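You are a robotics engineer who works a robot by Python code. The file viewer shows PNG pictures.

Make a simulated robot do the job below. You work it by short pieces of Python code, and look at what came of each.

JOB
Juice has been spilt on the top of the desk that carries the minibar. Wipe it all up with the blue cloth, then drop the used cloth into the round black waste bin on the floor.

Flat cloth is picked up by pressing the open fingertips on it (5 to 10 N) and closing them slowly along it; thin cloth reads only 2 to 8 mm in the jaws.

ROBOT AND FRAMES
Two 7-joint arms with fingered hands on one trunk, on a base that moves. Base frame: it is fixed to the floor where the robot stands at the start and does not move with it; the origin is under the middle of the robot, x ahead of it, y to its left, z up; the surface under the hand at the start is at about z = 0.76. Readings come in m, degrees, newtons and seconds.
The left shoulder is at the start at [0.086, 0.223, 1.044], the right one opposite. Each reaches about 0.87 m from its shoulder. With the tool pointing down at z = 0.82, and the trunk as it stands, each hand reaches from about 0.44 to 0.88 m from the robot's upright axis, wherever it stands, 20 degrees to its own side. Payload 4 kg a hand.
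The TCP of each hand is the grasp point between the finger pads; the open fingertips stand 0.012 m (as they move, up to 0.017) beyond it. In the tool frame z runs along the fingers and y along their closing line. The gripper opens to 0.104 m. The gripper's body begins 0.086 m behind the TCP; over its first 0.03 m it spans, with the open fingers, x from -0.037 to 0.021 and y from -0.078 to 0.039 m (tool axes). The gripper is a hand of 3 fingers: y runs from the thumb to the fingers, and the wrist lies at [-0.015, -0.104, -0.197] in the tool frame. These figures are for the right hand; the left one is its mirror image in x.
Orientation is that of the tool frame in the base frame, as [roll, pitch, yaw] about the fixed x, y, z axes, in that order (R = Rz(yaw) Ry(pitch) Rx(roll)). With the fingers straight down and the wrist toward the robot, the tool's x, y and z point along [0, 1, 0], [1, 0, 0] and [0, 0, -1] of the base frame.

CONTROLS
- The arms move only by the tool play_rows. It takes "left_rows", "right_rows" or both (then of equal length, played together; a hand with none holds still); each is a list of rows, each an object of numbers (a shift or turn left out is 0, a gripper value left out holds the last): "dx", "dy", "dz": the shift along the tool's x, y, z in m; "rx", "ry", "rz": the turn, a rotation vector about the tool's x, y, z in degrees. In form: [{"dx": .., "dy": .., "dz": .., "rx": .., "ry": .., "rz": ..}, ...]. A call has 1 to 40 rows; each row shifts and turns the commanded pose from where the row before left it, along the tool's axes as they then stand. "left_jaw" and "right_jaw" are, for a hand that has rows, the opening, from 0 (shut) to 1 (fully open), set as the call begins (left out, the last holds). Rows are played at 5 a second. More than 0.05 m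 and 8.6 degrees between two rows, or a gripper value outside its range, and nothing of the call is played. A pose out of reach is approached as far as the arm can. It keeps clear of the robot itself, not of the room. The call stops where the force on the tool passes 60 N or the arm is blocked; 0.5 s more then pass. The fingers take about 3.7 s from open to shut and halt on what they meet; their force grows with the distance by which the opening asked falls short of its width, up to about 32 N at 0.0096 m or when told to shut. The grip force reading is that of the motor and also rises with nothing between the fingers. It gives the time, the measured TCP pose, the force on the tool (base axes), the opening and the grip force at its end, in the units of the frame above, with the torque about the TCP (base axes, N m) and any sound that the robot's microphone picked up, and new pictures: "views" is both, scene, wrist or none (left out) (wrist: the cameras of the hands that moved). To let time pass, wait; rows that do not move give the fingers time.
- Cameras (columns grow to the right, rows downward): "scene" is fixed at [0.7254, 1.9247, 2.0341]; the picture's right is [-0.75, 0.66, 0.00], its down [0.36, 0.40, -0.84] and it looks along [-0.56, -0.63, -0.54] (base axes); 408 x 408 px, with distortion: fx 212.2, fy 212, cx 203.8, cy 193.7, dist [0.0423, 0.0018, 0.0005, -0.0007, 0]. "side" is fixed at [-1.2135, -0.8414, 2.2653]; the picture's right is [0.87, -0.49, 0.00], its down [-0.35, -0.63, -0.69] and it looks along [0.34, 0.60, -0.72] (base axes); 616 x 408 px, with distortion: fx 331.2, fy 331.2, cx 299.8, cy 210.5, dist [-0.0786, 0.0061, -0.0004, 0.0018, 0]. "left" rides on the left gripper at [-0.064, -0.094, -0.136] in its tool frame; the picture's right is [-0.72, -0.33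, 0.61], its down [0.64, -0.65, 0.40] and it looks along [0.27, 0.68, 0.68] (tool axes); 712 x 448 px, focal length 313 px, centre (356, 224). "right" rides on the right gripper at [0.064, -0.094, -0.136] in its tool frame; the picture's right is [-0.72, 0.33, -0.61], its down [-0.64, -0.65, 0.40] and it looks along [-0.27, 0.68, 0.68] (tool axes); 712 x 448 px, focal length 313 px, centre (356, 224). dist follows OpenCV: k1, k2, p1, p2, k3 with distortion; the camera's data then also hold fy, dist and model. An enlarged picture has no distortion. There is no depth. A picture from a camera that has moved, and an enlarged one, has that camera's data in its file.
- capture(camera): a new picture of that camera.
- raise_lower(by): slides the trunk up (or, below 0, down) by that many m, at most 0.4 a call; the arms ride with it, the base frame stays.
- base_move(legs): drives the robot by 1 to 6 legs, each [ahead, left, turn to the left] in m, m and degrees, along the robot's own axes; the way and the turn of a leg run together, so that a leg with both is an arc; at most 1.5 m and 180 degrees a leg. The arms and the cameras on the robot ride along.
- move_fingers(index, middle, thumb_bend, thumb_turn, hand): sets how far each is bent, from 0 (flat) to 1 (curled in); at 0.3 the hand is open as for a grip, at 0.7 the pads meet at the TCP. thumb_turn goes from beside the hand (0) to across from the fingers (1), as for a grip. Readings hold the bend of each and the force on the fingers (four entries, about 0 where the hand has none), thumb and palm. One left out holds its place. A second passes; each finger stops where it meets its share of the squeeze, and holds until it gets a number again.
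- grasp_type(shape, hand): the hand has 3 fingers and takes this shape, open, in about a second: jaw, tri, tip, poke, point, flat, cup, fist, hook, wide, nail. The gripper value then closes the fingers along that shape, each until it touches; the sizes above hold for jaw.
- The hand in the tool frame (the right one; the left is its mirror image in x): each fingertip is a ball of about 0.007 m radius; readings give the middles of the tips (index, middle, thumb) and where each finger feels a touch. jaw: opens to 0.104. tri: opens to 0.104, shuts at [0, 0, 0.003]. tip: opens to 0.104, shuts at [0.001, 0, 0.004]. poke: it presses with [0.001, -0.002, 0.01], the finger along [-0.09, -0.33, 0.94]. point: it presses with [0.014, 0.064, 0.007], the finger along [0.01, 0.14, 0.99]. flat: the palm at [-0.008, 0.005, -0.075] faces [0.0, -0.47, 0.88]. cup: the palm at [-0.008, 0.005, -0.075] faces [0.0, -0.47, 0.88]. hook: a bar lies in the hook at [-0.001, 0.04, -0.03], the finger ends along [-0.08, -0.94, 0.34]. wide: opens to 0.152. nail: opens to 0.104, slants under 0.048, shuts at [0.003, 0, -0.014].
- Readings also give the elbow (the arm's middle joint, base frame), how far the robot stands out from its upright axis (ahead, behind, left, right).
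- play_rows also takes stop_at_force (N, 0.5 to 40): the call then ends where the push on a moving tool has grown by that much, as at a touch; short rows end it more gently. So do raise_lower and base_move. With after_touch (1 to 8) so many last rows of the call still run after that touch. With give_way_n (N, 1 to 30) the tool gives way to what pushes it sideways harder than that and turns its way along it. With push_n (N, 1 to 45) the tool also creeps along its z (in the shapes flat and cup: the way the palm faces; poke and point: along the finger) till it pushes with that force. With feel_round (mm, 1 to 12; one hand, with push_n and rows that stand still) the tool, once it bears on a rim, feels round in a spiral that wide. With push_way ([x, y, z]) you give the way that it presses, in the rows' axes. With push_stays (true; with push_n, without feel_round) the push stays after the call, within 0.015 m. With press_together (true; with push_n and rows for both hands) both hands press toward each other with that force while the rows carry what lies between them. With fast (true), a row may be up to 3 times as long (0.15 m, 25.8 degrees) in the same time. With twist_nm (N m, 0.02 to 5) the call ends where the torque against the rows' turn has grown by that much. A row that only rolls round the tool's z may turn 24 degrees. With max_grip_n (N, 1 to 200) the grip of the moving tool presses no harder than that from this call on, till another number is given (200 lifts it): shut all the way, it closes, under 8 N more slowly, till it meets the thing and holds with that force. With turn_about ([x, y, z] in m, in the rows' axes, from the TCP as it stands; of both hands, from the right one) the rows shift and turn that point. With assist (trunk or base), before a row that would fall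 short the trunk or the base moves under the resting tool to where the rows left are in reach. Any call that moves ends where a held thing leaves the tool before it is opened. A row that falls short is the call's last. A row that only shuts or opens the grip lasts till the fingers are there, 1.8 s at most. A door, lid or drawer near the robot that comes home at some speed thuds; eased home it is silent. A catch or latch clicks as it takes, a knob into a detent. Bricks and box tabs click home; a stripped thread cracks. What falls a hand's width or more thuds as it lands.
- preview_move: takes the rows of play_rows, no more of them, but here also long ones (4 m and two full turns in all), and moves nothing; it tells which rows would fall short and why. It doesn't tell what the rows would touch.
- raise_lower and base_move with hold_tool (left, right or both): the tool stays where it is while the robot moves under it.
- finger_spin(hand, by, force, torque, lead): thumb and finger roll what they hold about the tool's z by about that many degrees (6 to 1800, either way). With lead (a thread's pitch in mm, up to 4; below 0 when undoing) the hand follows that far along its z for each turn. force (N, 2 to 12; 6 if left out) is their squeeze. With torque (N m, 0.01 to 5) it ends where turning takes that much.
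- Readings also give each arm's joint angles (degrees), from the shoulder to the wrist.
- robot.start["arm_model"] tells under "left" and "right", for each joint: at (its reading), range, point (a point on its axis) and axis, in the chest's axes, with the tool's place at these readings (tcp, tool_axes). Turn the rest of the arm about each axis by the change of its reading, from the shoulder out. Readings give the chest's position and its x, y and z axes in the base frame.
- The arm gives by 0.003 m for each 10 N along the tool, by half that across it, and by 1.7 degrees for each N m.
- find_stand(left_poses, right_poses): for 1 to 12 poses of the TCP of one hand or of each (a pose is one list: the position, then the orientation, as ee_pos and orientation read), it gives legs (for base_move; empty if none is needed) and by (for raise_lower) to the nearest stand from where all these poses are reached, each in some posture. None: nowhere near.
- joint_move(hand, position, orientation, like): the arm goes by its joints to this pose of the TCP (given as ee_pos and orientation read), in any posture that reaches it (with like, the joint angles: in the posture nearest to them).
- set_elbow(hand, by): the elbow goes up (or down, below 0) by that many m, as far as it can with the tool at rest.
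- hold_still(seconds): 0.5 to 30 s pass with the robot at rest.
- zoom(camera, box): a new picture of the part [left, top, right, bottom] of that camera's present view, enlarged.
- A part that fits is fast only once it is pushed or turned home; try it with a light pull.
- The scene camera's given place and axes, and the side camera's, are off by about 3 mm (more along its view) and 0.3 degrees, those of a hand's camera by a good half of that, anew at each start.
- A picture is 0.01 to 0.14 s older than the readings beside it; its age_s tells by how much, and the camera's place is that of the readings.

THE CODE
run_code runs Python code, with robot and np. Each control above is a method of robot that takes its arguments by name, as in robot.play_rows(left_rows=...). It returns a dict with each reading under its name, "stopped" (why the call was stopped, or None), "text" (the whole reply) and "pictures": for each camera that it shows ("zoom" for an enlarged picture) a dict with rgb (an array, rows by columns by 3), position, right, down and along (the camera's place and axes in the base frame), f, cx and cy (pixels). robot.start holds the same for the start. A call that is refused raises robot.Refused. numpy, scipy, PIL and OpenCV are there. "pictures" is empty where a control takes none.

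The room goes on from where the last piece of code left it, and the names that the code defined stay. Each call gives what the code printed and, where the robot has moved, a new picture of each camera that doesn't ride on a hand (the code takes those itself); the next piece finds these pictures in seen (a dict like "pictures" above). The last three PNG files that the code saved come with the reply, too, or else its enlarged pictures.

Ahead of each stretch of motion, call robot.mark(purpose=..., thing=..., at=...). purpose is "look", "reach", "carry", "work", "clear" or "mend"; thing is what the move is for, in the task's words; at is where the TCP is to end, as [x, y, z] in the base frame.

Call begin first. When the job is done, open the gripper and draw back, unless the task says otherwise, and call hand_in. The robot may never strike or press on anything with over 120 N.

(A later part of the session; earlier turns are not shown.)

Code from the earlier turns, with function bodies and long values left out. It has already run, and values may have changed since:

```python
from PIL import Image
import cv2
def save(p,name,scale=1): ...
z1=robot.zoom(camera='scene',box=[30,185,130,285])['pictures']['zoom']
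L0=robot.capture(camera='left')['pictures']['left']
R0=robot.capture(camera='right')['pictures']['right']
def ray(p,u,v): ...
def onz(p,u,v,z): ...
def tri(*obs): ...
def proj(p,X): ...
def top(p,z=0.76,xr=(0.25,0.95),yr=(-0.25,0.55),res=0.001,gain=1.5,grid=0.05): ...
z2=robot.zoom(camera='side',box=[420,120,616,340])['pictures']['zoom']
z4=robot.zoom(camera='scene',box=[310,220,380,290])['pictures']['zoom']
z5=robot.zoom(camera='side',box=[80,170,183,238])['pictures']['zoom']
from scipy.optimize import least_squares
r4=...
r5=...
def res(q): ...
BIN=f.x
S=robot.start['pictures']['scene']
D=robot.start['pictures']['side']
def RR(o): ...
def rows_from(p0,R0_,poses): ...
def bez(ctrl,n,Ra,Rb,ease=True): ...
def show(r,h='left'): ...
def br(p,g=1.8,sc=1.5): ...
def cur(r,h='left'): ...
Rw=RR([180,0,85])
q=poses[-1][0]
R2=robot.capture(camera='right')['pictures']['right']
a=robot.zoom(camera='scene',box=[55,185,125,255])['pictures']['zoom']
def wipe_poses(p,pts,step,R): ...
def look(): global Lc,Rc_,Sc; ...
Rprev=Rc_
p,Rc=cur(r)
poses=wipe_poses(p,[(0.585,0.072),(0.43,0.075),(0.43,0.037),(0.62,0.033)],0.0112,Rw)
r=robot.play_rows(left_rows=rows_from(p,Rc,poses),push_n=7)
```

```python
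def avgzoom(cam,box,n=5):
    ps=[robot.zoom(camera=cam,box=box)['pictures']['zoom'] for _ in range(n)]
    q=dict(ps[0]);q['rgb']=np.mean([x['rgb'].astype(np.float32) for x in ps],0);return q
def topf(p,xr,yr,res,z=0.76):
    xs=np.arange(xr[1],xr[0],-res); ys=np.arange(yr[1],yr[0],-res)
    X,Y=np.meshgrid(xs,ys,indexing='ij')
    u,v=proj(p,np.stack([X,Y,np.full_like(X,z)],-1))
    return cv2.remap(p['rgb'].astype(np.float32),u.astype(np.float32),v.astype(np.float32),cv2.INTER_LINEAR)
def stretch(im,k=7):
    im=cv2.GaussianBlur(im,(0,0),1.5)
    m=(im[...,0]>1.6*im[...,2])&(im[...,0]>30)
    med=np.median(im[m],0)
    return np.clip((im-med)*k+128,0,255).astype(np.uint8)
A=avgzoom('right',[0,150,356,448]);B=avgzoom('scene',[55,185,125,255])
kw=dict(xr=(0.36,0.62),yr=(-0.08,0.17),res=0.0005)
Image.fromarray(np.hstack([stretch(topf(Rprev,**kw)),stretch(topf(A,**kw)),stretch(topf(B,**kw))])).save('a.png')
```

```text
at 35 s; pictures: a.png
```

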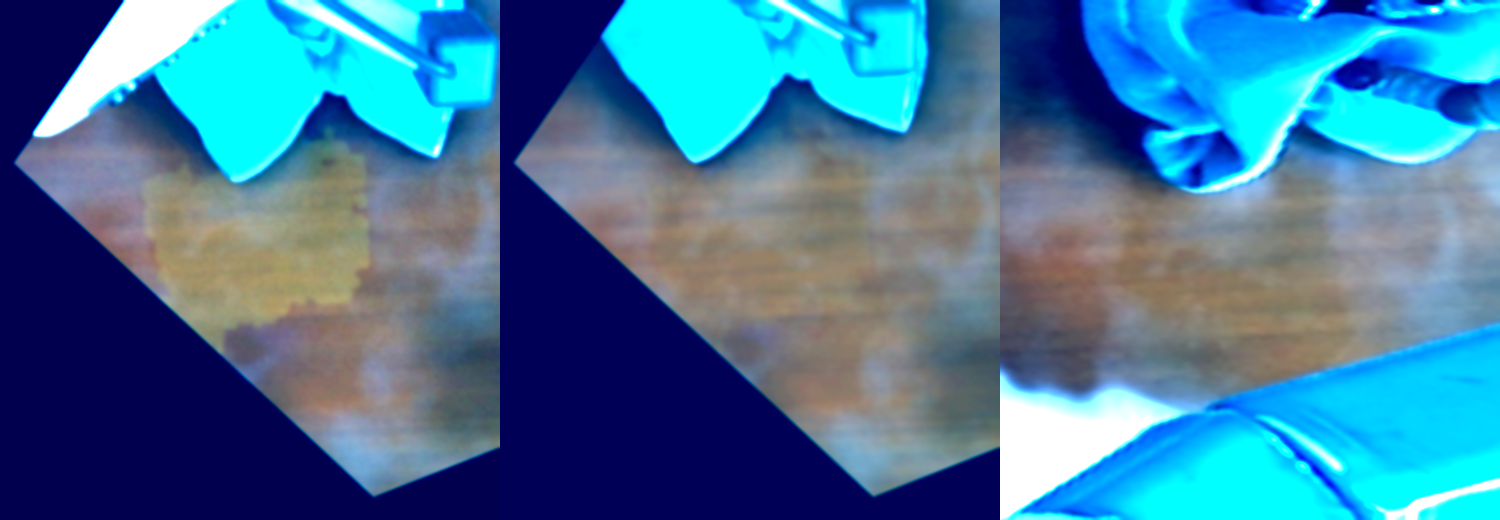

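```python
A1,B1=A,B
p,Rc=cur(r)
robot.mark(purpose='work',thing='spilt juice',at=[0.62,0.05,0.785])
poses=wipe_poses(p,[(0.585,0.014),(0.435,0.018),(0.435,0.064),(0.57,0.062),(0.62,0.05)],0.0108,Rw);print(len(poses))
r=robot.play_rows(left_rows=rows_from(p,Rc,poses),push_n=7)
show(r)
A=avgzoom('right',[0,150,356,448]);B=avgzoom('scene',[55,185,125,255])
Image.fromarray(np.vstack([np.hstack([stretch(topf(A1,**kw),9),stretch(topf(A,**kw),9),np.clip(cv2.GaussianBlur(topf(A1,**kw)-topf(A,**kw),(0,0),2)*20+128,0,255).astype(np.uint8)]),
 np.hstack([stretch(topf(B1,**kw),9),stretch(topf(B,**kw),9),np.clip(cv2.GaussianBlur(topf(B1,**kw)-topf(B,**kw),(0,0),2)*20+128,0,255).astype(np.uint8)])])).save('a.png')
br(A,1.4).save('b.png');br(B,1.4,2).save('c.png')
```

```text
38
stopped None t 42.9
  ee_pos [0.6227, 0.0532, 0.7865]
  orientation [-179.9, -0.1, 85.0]
  ft_force [-2.6, 0.6, 5.8]
  wrist_torque [0.01, 0.12, 0.01]
  width 0.0001
  grasp_force 31.9
  finger forces [0.1, 0.0, 0.0, 0.0, 0.1, 0.0]
  fingertips [[-0.0068, 0.0044, 0.0052], [0.0104, 0.0029, 0.0032], [-0.006, -0.0229, 0.0038]]
  joint angles [49.4, 29.0, -39.4, 99.5, 28.4, -88.8, 48.6]
  elbow [0.3397, 0.3216, 0.8777]
  robot x, y, heading [0.0004, 0.0031, -0.2]
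  chest position [0.0027, -0.0012, 1.0359]
  stands out [0.668, 0.304, 0.398, 0.461]
at 43 s; pictures: scene, side, a.png, b.png, c.png
```

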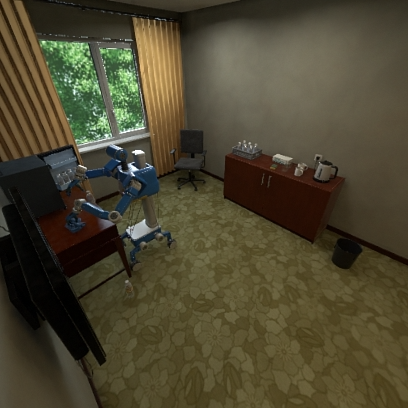

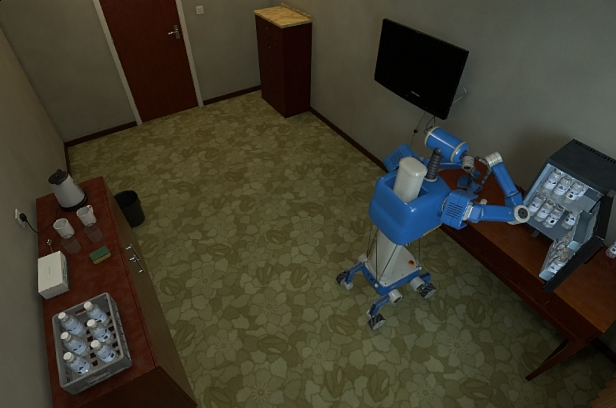

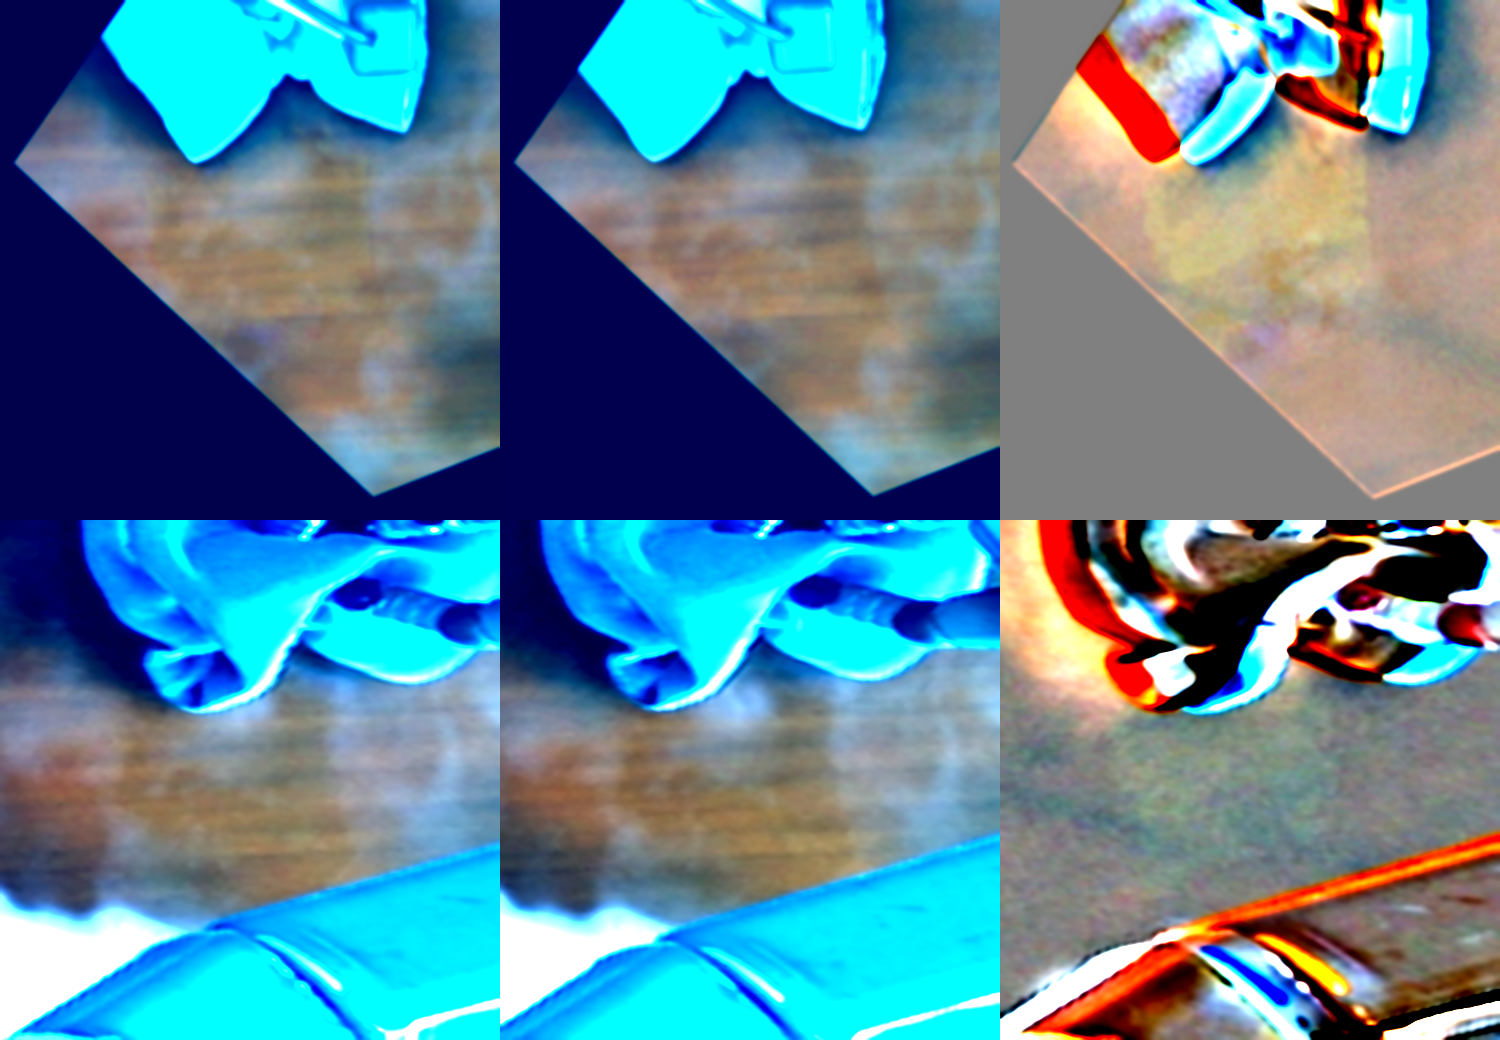

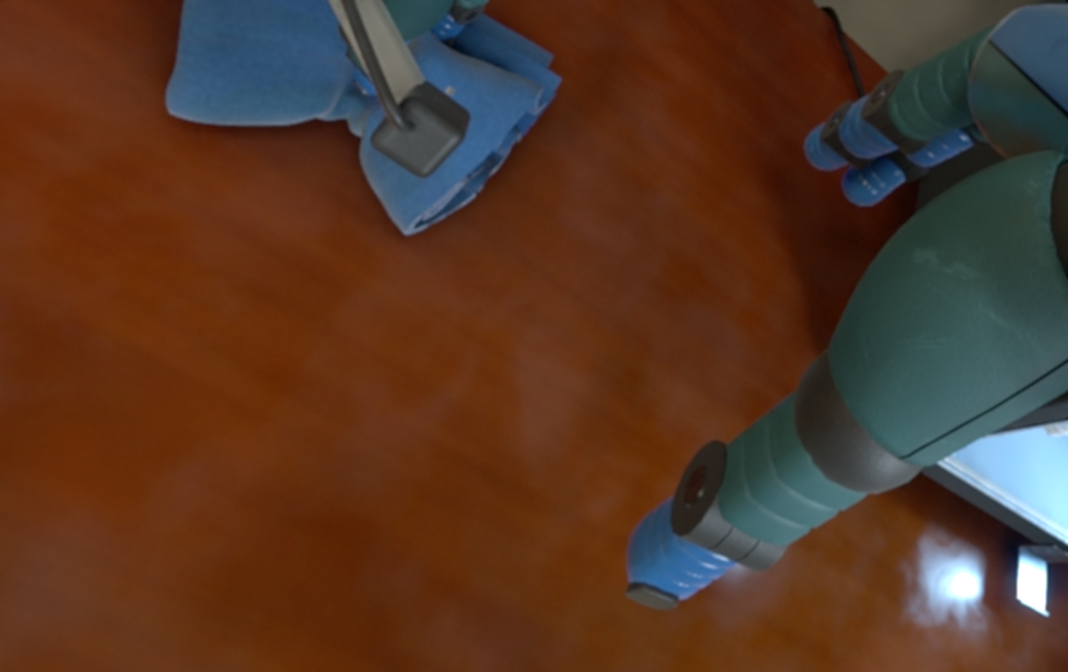

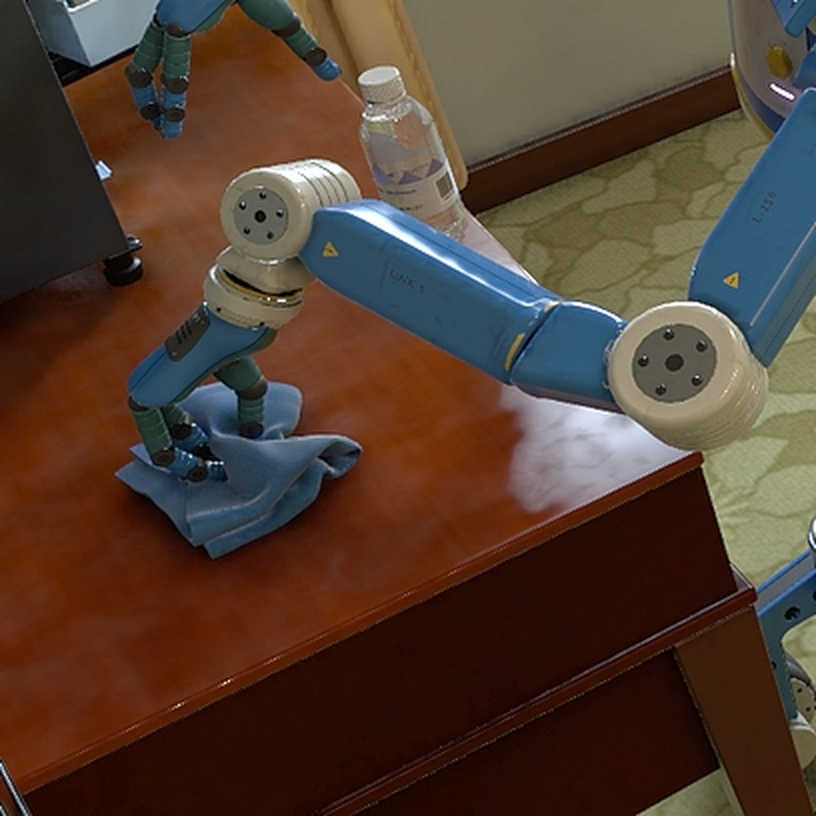

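```python
p,Rc=cur(r);Rd=RR([180,0,90])
robot.mark(purpose='carry',thing='used cloth',at=[0.58,0.17,0.92])
poses=bez([p,p+[0,0,0.08],[0.60,0.12,0.91],[0.58,0.17,0.92]],9,Rc,Rd)
r=robot.play_rows(left_rows=rows_from(p,Rc,poses))
show(r)
Rn=robot.capture(camera='right')['pictures']['right']
zn=avgzoom('scene',[30,185,130,285],3)
Ln=robot.capture(camera='left')['pictures']['left']
k2=dict(xr=(0.32,0.75),yr=(-0.12,0.25),res=0.0008)
Image.fromarray(np.vstack([np.hstack([stretch(topf(x,**k2),6) for x in (R0,z1,L0)]),np.hstack([stretch(topf(x,**k2),6) for x in (Rn,zn,Ln)])])).save('a.png')
br(Rn,1.4).save('b.png');br(zn,1.4,2).save('c.png')
print('desk bottle cap',tri((Sc,380/2,76/2),(z2,661/2,301/2)))
```

```text
stopped None t 45.5
  ee_pos [0.5789, 0.1692, 0.9159]
  orientation [179.6, 0.1, 89.9]
  ft_force [-0.2, -0.5, -1.1]
  wrist_torque [0.05, 0.0, 0.02]
  width 0.0001
  grasp_force 31.8
  finger forces [0.1, 0.0, 0.0, 0.0, 0.0, 0.0]
  fingertips [[-0.0068, 0.0044, 0.0052], [0.0106, 0.0047, 0.003], [-0.0049, -0.0218, 0.004]]
  joint angles [51.0, 46.6, -24.2, 115.4, 45.7, -103.1, 49.0]
  elbow [0.3251, 0.4086, 0.9357]
  robot x, y, heading [0.0004, 0.0031, -0.2]
  chest position [0.0028, 0.0008, 1.0362]
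  stands out [0.625, 0.304, 0.488, 0.46]
desk bottle cap (array([ 0.3889, -0.1771,  0.9224]), [0.005305299466588321, 0.005305299466588361])
at 46 s; pictures: scene, side, a.png, b.png, c.png
```

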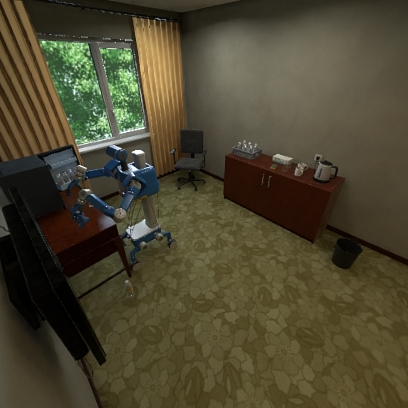

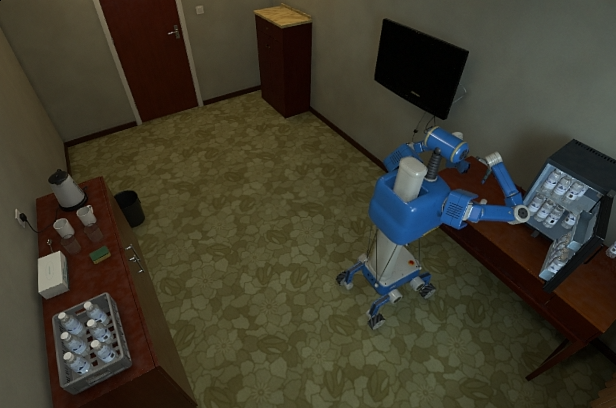

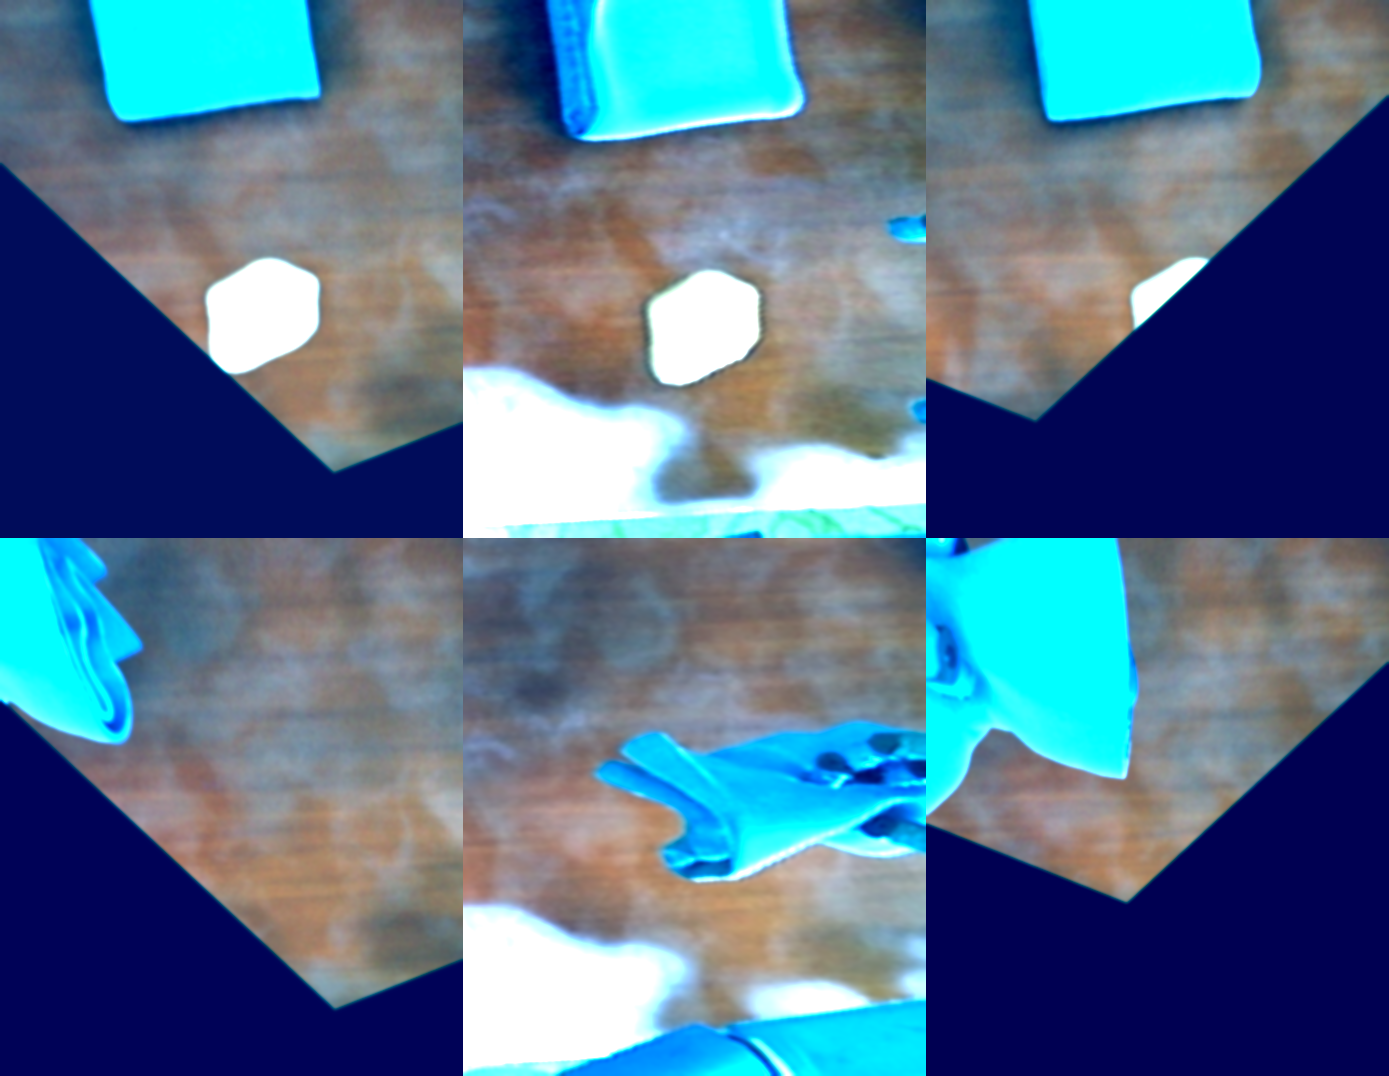

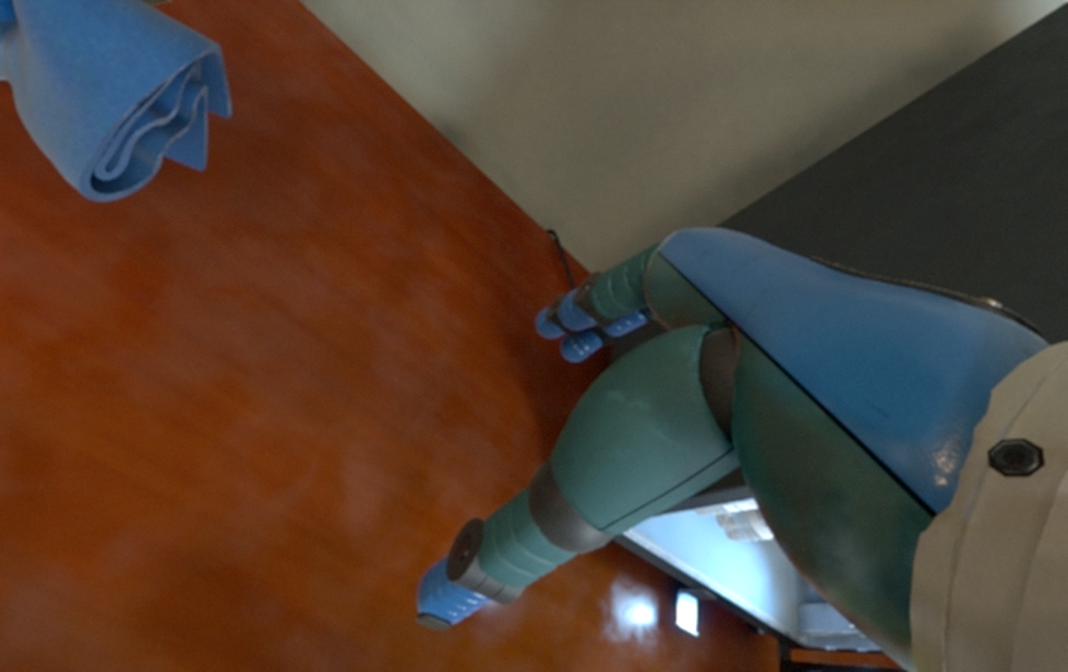

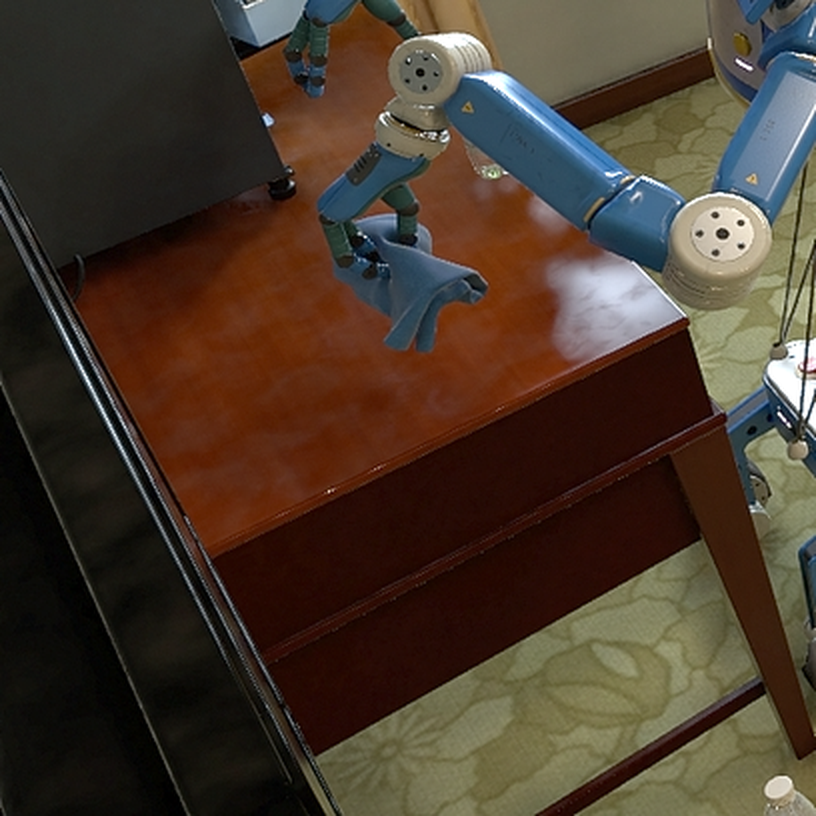

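```python
robot.mark(purpose='carry',thing='used cloth',at=[-1.594,1.699,0.35])
r=robot.base_move(legs=[[-0.3,0.03,0],[0.05,0.5,100]])
show(r);print(r['text'][-400:])
a=avgzoom('side',[420,140,616,300],3);br(a,1.5,2).save('a.png')
zn=avgzoom('scene',[30,185,130,285],3);br(zn,1.4,2).save('b.png')
Ln=robot.capture(camera='left')['pictures']['left'];br(Ln,1.3).save('c.png')
```

```text
stopped None t 52.1
  ee_pos [-0.8697, 0.8902, 0.9149]
  orientation [179.6, 0.1, -170.5]
  ft_force [-0.7, 0.3, -0.5]
  wrist_torque [0.02, -0.03, 0.0]
  width 0.0001
  grasp_force 32.0
  finger forces [0.0, 0.0, 0.1, 0.0, 0.1, 0.0]
  fingertips [[-0.0058, -0.0023, 0.0025], [0.0102, 0.0068, 0.0053], [0.0159, -0.0184, 0.0021]]
  joint angles [51.1, 46.5, -24.3, 115.5, 45.6, -103.1, 49.1]
  elbow [-1.0645, 0.5996, 0.9356]
  robot x, y, heading [-0.6085, 0.3442, 99.4]
  chest position [-0.6082, 0.3486, 1.0352]
  stands out [0.626, 0.336, 0.487, 0.461]
91, 0.0015]]
right_joint angles: [68.2, 46.9, -30.9, 124.7, 60.0, -115.4, 69.3]
right_elbow: [-0.2888, 0.7713, 1.0122]
trunk travel left (down, up): [-0.452, 0.488]
robot x, y, heading: [-0.6085, 0.3442, 99.4]
stands out: [0.626, 0.336, 0.487, 0.461]
chest position: [-0.6082, 0.3486, 1.0352]
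chest axes: [[-0.1668, 0.986, -0.0028], [-0.986, -0.1668, 0.0003], [-0.0002, 0.0028, 1.0]]
cut short: leg 2
at 53 s; pictures: scene, side, a.png, b.png, c.png
```

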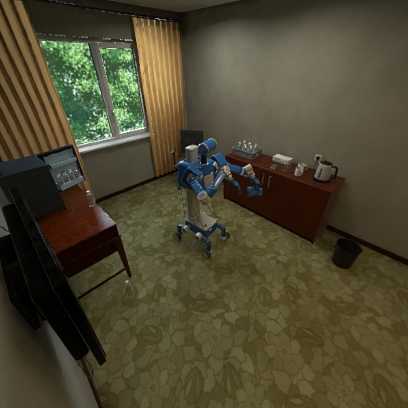

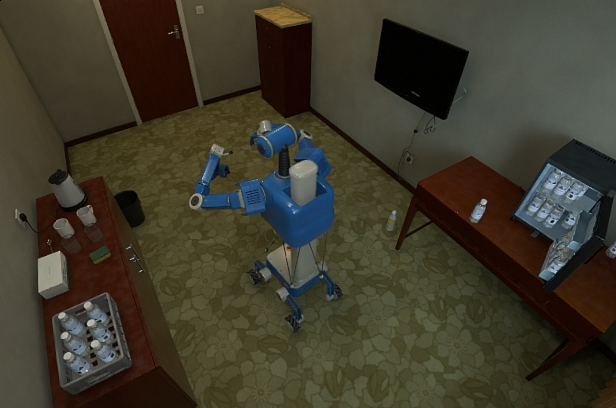

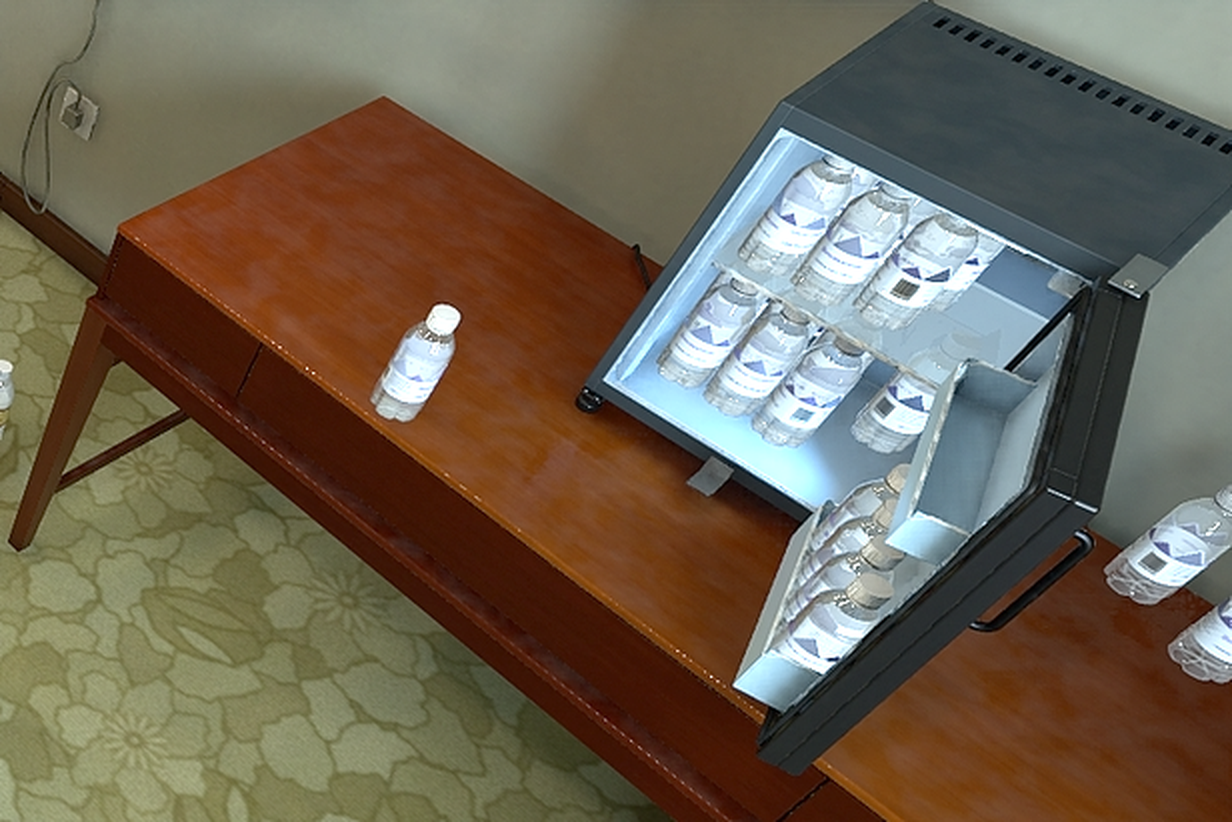

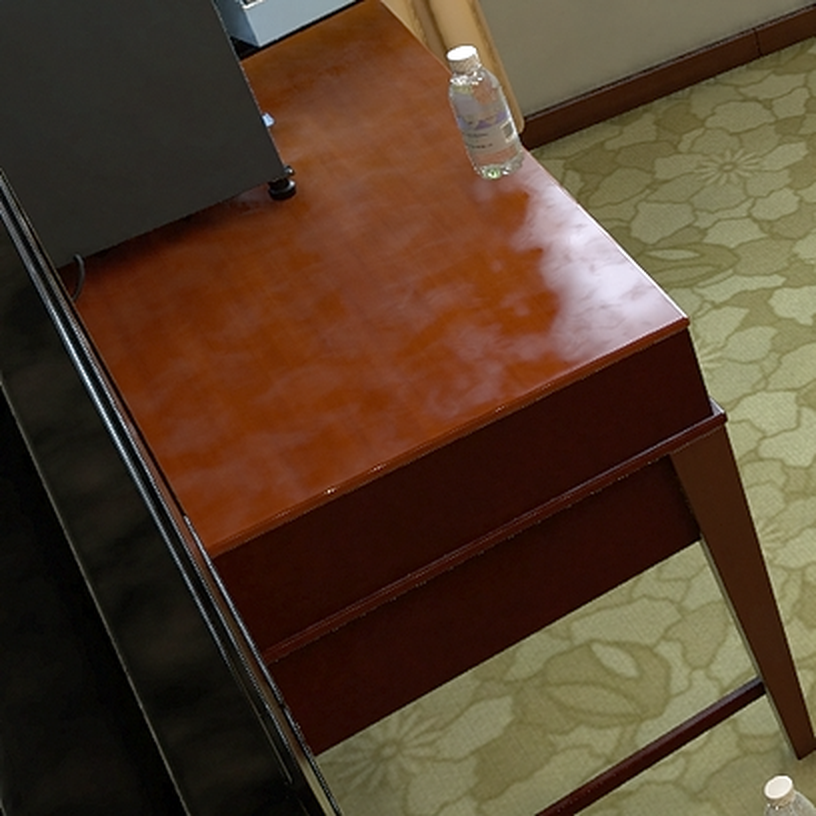

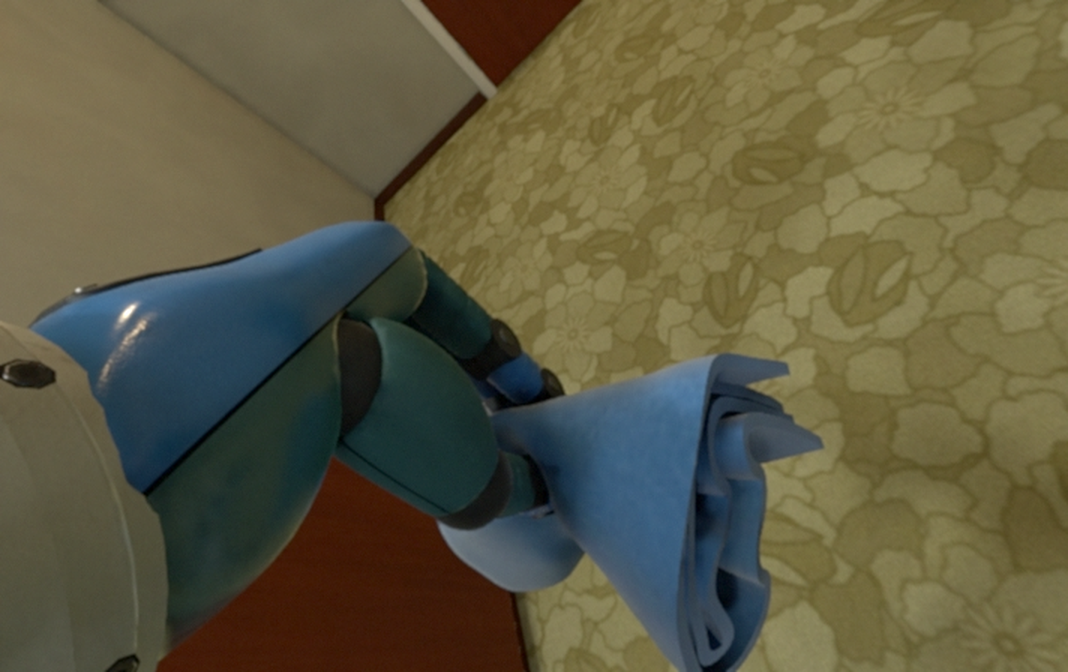

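```python
print(r['text'])
Rn=robot.capture(camera='right')['pictures']['right'];br(Rn,1.4).save('a.png')
u,v=proj(S,r['left_ee_pos']);u=float(u);v=float(v)
a=robot.zoom(camera='scene',box=[int(u-22),int(v-22),int(u+22),int(v+22)])['pictures']['zoom'];br(a,1.6,2).save('b.png')
c=robot.capture(camera='left');br(c['pictures']['left'],1.3).save('c.png');print(c['text'])
```

```text
clock: 52.1
left_ee_pos: [-0.8697, 0.8902, 0.9149]
left_orientation: [179.6, 0.1, -170.5]
left_ft_force: [-0.7, 0.3, -0.5]
left_wrist_torque: [0.02, -0.03, 0.0]
left_width: 0.0001
left_grasp_force: 32.0
left_shape: jaw
left_bend: [0.71, 0.69, 0.63, 1.0]
left_finger forces: [0.0, 0.0, 0.1, 0.0, 0.1, 0.0]
left_fingertips: [[-0.0058, -0.0023, 0.0025], [0.0102, 0.0068, 0.0053], [0.0159, -0.0184, 0.0021]]
left_joint angles: [51.1, 46.5, -24.3, 115.5, 45.6, -103.1, 49.1]
left_elbow: [-1.0645, 0.5996, 0.9356]
right_ee_pos: [-0.5892, 0.856, 0.9909]
right_orientation: [-179.8, 0.1, -170.5]
right_ft_force: [0.5, -0.7, -0.5]
right_wrist_torque: [-0.01, 0.02, 0.01]
right_width: 0.1034
right_grasp_force: 0.0
right_shape: jaw
right_bend: [0.3, 0.3, 0.3, 0.97]
right_finger forces: [0.2, 0.1, 0.0, 0.0, 0.0, 0.0]
right_fingertips: [[0.0054, 0.0582, 0.0034], [-0.0108, 0.0582, 0.0037], [-0.0004, -0.0591, 0.0015]]
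right_joint angles: [68.2, 46.9, -30.9, 124.7, 60.0, -115.4, 69.3]
right_elbow: [-0.2888, 0.7713, 1.0122]
trunk travel left (down, up): [-0.452, 0.488]
robot x, y, heading: [-0.6085, 0.3442, 99.4]
stands out: [0.626, 0.336, 0.487, 0.461]
chest position: [-0.6082, 0.3486, 1.0352]
chest axes: [[-0.1668, 0.986, -0.0028], [-0.986, -0.1668, 0.0003], [-0.0002, 0.0028, 1.0]]
cut short: leg 2
taken
at 53 s; pictures: a.png, b.png, c.png
```

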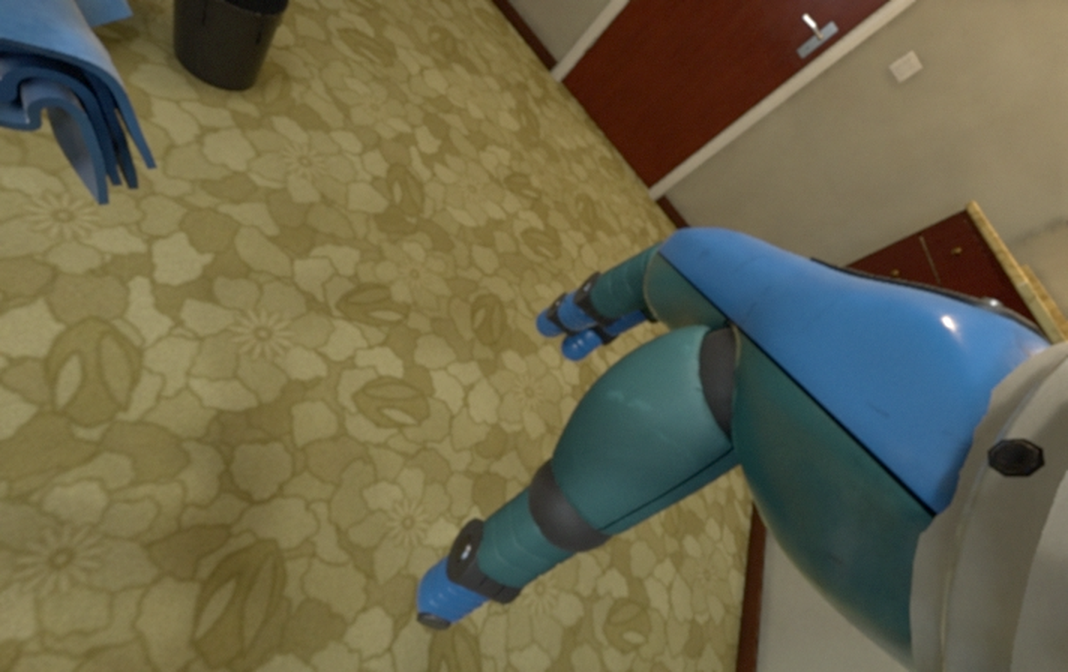

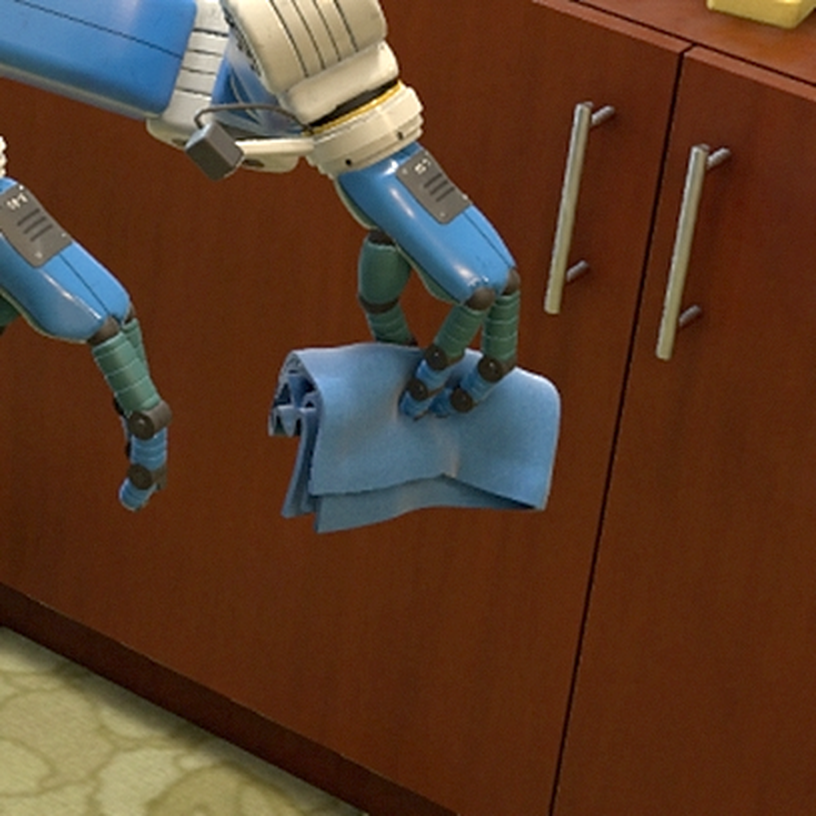

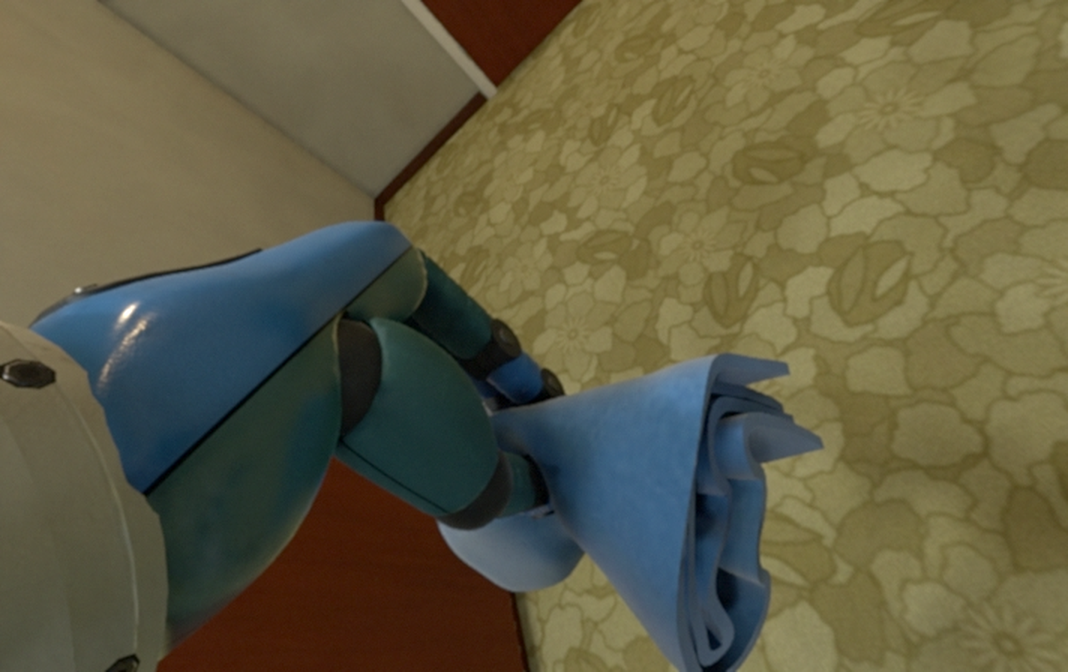

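```python
def R2d(a): a=np.radians(a);return np.array([[np.cos(a),-np.sin(a)],[np.sin(a),np.cos(a)]])
def V(a):
    t=np.radians(a)
    return np.eye(2) if abs(t)<1e-6 else np.array([[np.sin(t),np.cos(t)-1],[1-np.cos(t),np.sin(t)]])/t
x,y,h=r['robot x, y, heading'];b0=np.array([x,y])
tl=R2d(-h)@(np.array(r['left_ee_pos'][:2])-b0); el=R2d(-h)@(np.array(r['left_elbow'][:2])-b0)
H=164;b1=BIN[:2]-R2d(H)@(tl+[0.03,0])
v=np.linalg.solve(V(H-h),R2d(-h)@(b1-b0));print(b1,v,np.linalg.norm(v))
mn=0
for t in np.linspace(0,1,11):
    b=b0+R2d(h)@V((H-h)*t)@v*t; e=b+R2d(h+(H-h)*t)@el; tt=b+R2d(h+(H-h)*t)@tl
    print(round(t,1),b,'elbow',e,'tcp',tt); mn=min(mn,e[0])
if mn>-1.46 and np.linalg.norm(v)<1.5:
    r=robot.base_move(legs=[[float(v[0]),float(v[1]),float(H-h)]])
    show(r);print(r['text'][-120:])
    Rn=robot.capture(camera='right')['pictures']['right'];br(Rn,1.4).save('a.png')
    Ln=robot.capture(camera='left')['pictures']['left'];br(Ln,1.4).save('b.png')
```

```text
[-0.9599  1.6925] [ 1.3087 -0.6695] 1.4700140157143509
0.0 [-0.6085  0.3442] elbow [-1.0645  0.5996] tcp [-0.8697  0.8902]
0.1 [-0.5718  0.4865] elbow [-1.0536  0.6889] tcp [-0.8928  0.9996]
0.2 [-0.5513  0.632 ] elbow [-1.0529  0.7789] tcp [-0.928   1.1057]
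0.3 [-0.5474  0.7788] elbow [-1.0623  0.8684] tcp [-0.975   1.2072]
0.4 [-0.56    0.9252] elbow [-1.0817  0.9563] tcp [-1.033   1.3028]
0.5 [-0.589   1.0692] elbow [-1.1109  1.0415] tcp [-1.1015  1.3912]
0.6 [-0.634   1.2091] elbow [-1.1494  1.1228] tcp [-1.1795  1.4713]
0.7 [-0.6944  1.343 ] elbow [-1.1969  1.1992] tcp [-1.266   1.5422]
0.8 [-0.7695  1.4693] elbow [-1.2527  1.2699] tcp [-1.3599  1.6029]
0.9 [-0.8584  1.5863] elbow [-1.316   1.3338] tcp [-1.46    1.6526]
1.0 [-0.9599  1.6925] elbow [-1.3862  1.3902] tcp [-1.5651  1.6908]
stopped None t 59.9
  ee_pos [-1.5702, 1.6851, 0.9153]
  orientation [179.5, 0.2, -105.8]
  ft_force [-0.2, -0.1, -0.5]
  wrist_torque [0.12, 0.06, -0.01]
  width 0.0001
  grasp_force 32.1
  finger forces [0.0, 0.0, 0.0, 0.1, 0.0, 0.1]
  fingertips [[-0.0043, -0.0089, -0.0012], [0.0087, 0.0068, 0.0056], [0.0246, -0.0121, -0.0027]]
  joint angles [51.0, 46.5, -24.2, 115.5, 45.6, -103.0, 49.1]
  elbow [-1.3905, 1.3845, 0.9371]
  robot x, y, heading [-0.9692, 1.6866, 164.2]
  chest position [-0.9712, 1.6906, 1.0353]
  stands out [0.625, 0.344, 0.487, 0.461]
, 1.0353]
chest axes: [[-0.9626, 0.2708, -0.0026], [-0.2708, -0.9626, -0.0003], [-0.0026, 0.0004, 1.0]]
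cut short: leg 1
at 60 s; pictures: scene, side, a.png, b.png
```

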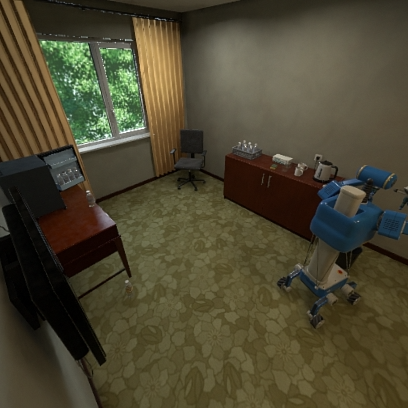

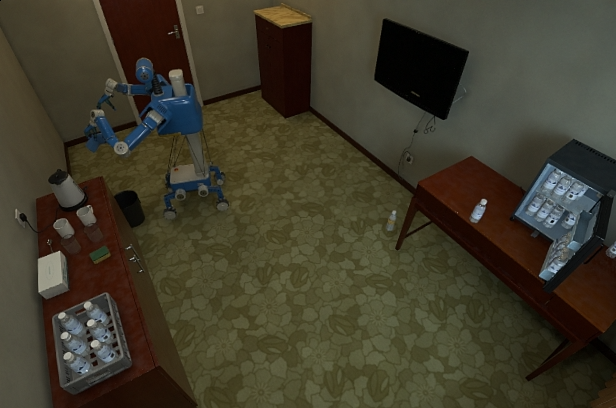

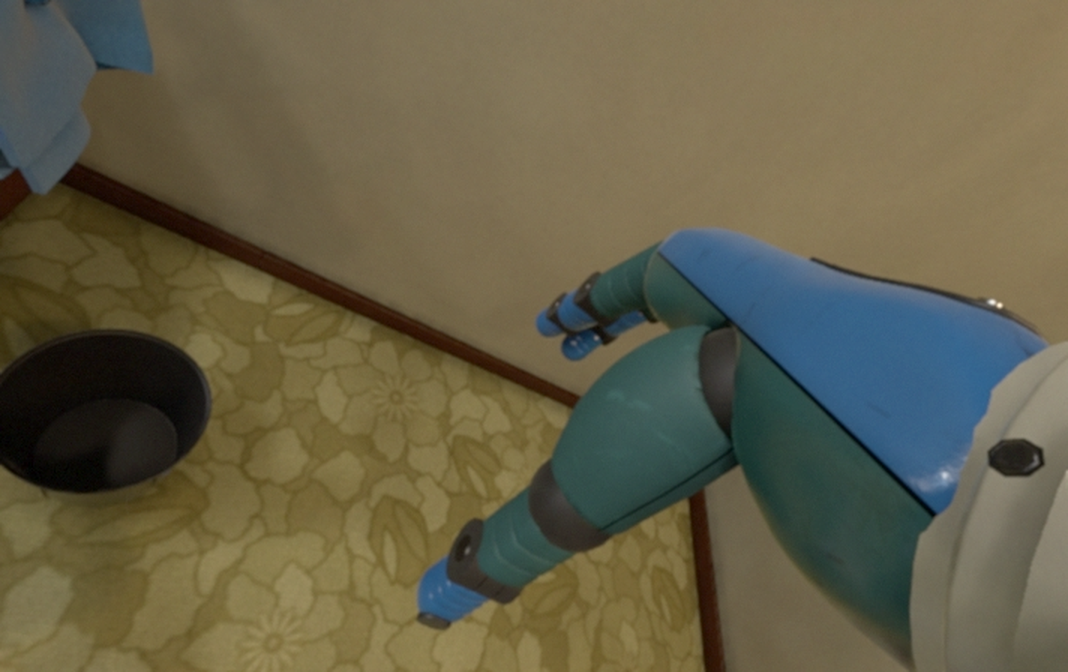

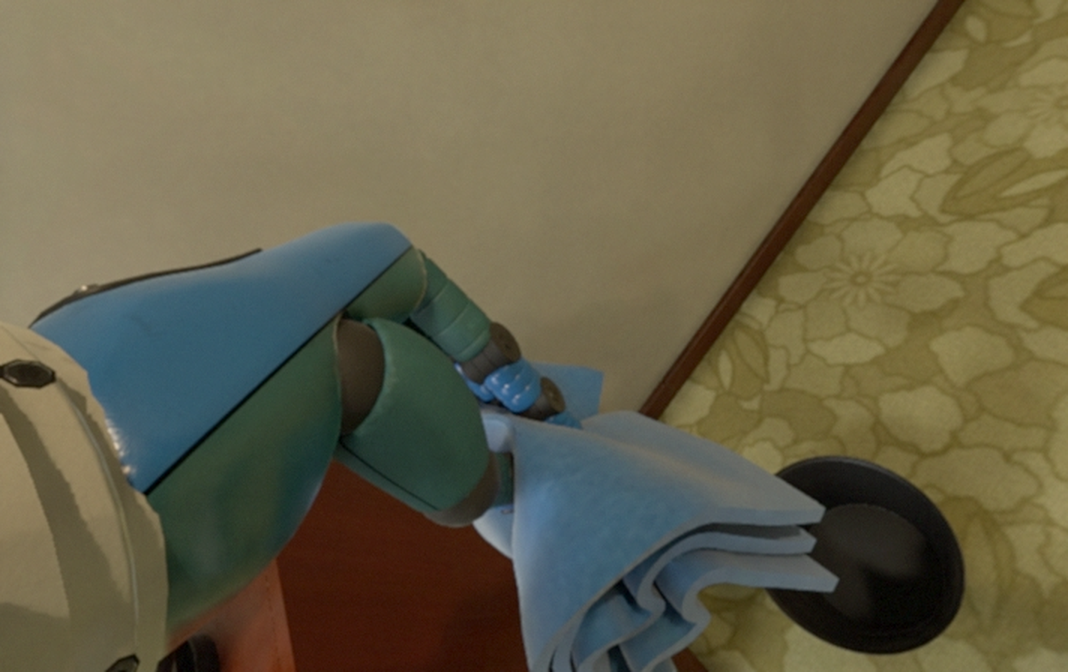

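```python
rR=np.array([(0,376),(40,347),(80,333),(120,330),(160,339),(195,363),(212,400),(203,436),(170,467),(130,485),(85,493),(40,486),(5,468)])/1.5
rL=np.array([(780,471),(810,458),(845,456),(885,467),(925,494),(953,533),(965,575),(955,615),(925,645),(885,653),(840,646),(800,625),(775,600)])/1.5
def res2(q):
    o=[]
    for p,pts,w in((Rn,rR,1),(Ln,rL,1),(z4,r4,0.3),(z5,r5,0.3)):
        for u,v in pts:
            X=onz(p,u,v,q[2]); o.append(w*(np.hypot(X[0]-q[0],X[1]-q[1])-q[3]))
    return o
f=least_squares(res2,BIN);print(f.x,np.abs(f.fun).max());BIN2=f.x
print('sideboard top corner',tri((z5,280/2,89/2),(S,328,192)))
u,v=proj(D,r['left_ee_pos']);u=float(u);v=float(v)
a=robot.zoom(camera='side',box=[int(u-45),int(v-35),int(u+45),int(v+25)])['pictures']['zoom'];br(a,1.6,2).save('a.png');Dz=a
print(proj(a,r['left_ee_pos']))
p,Rc=cur(r)
print(robot.preview_move(left_rows=rows_from(p,Rc,[([BIN2[0],BIN2[1],p[2]-0.2],Rc)]))['text'])
```

```text
[-1.5859  1.7057  0.2709  0.1178] 0.00697601393982029
sideboard top corner (array([-1.5828,  1.3408,  0.8071]), [0.0007702982278632161, 0.0007702982278639684])
(array(324.8279), array(244.4148))
every row is in reach
left fingertips at the last pose, as now bent (base frame): [[-1.577, 1.708, 0.716], [-1.596, 1.698, 0.71], [-1.582, 1.678, 0.717]]
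at 60 s; pictures: scene, side, a.png
```

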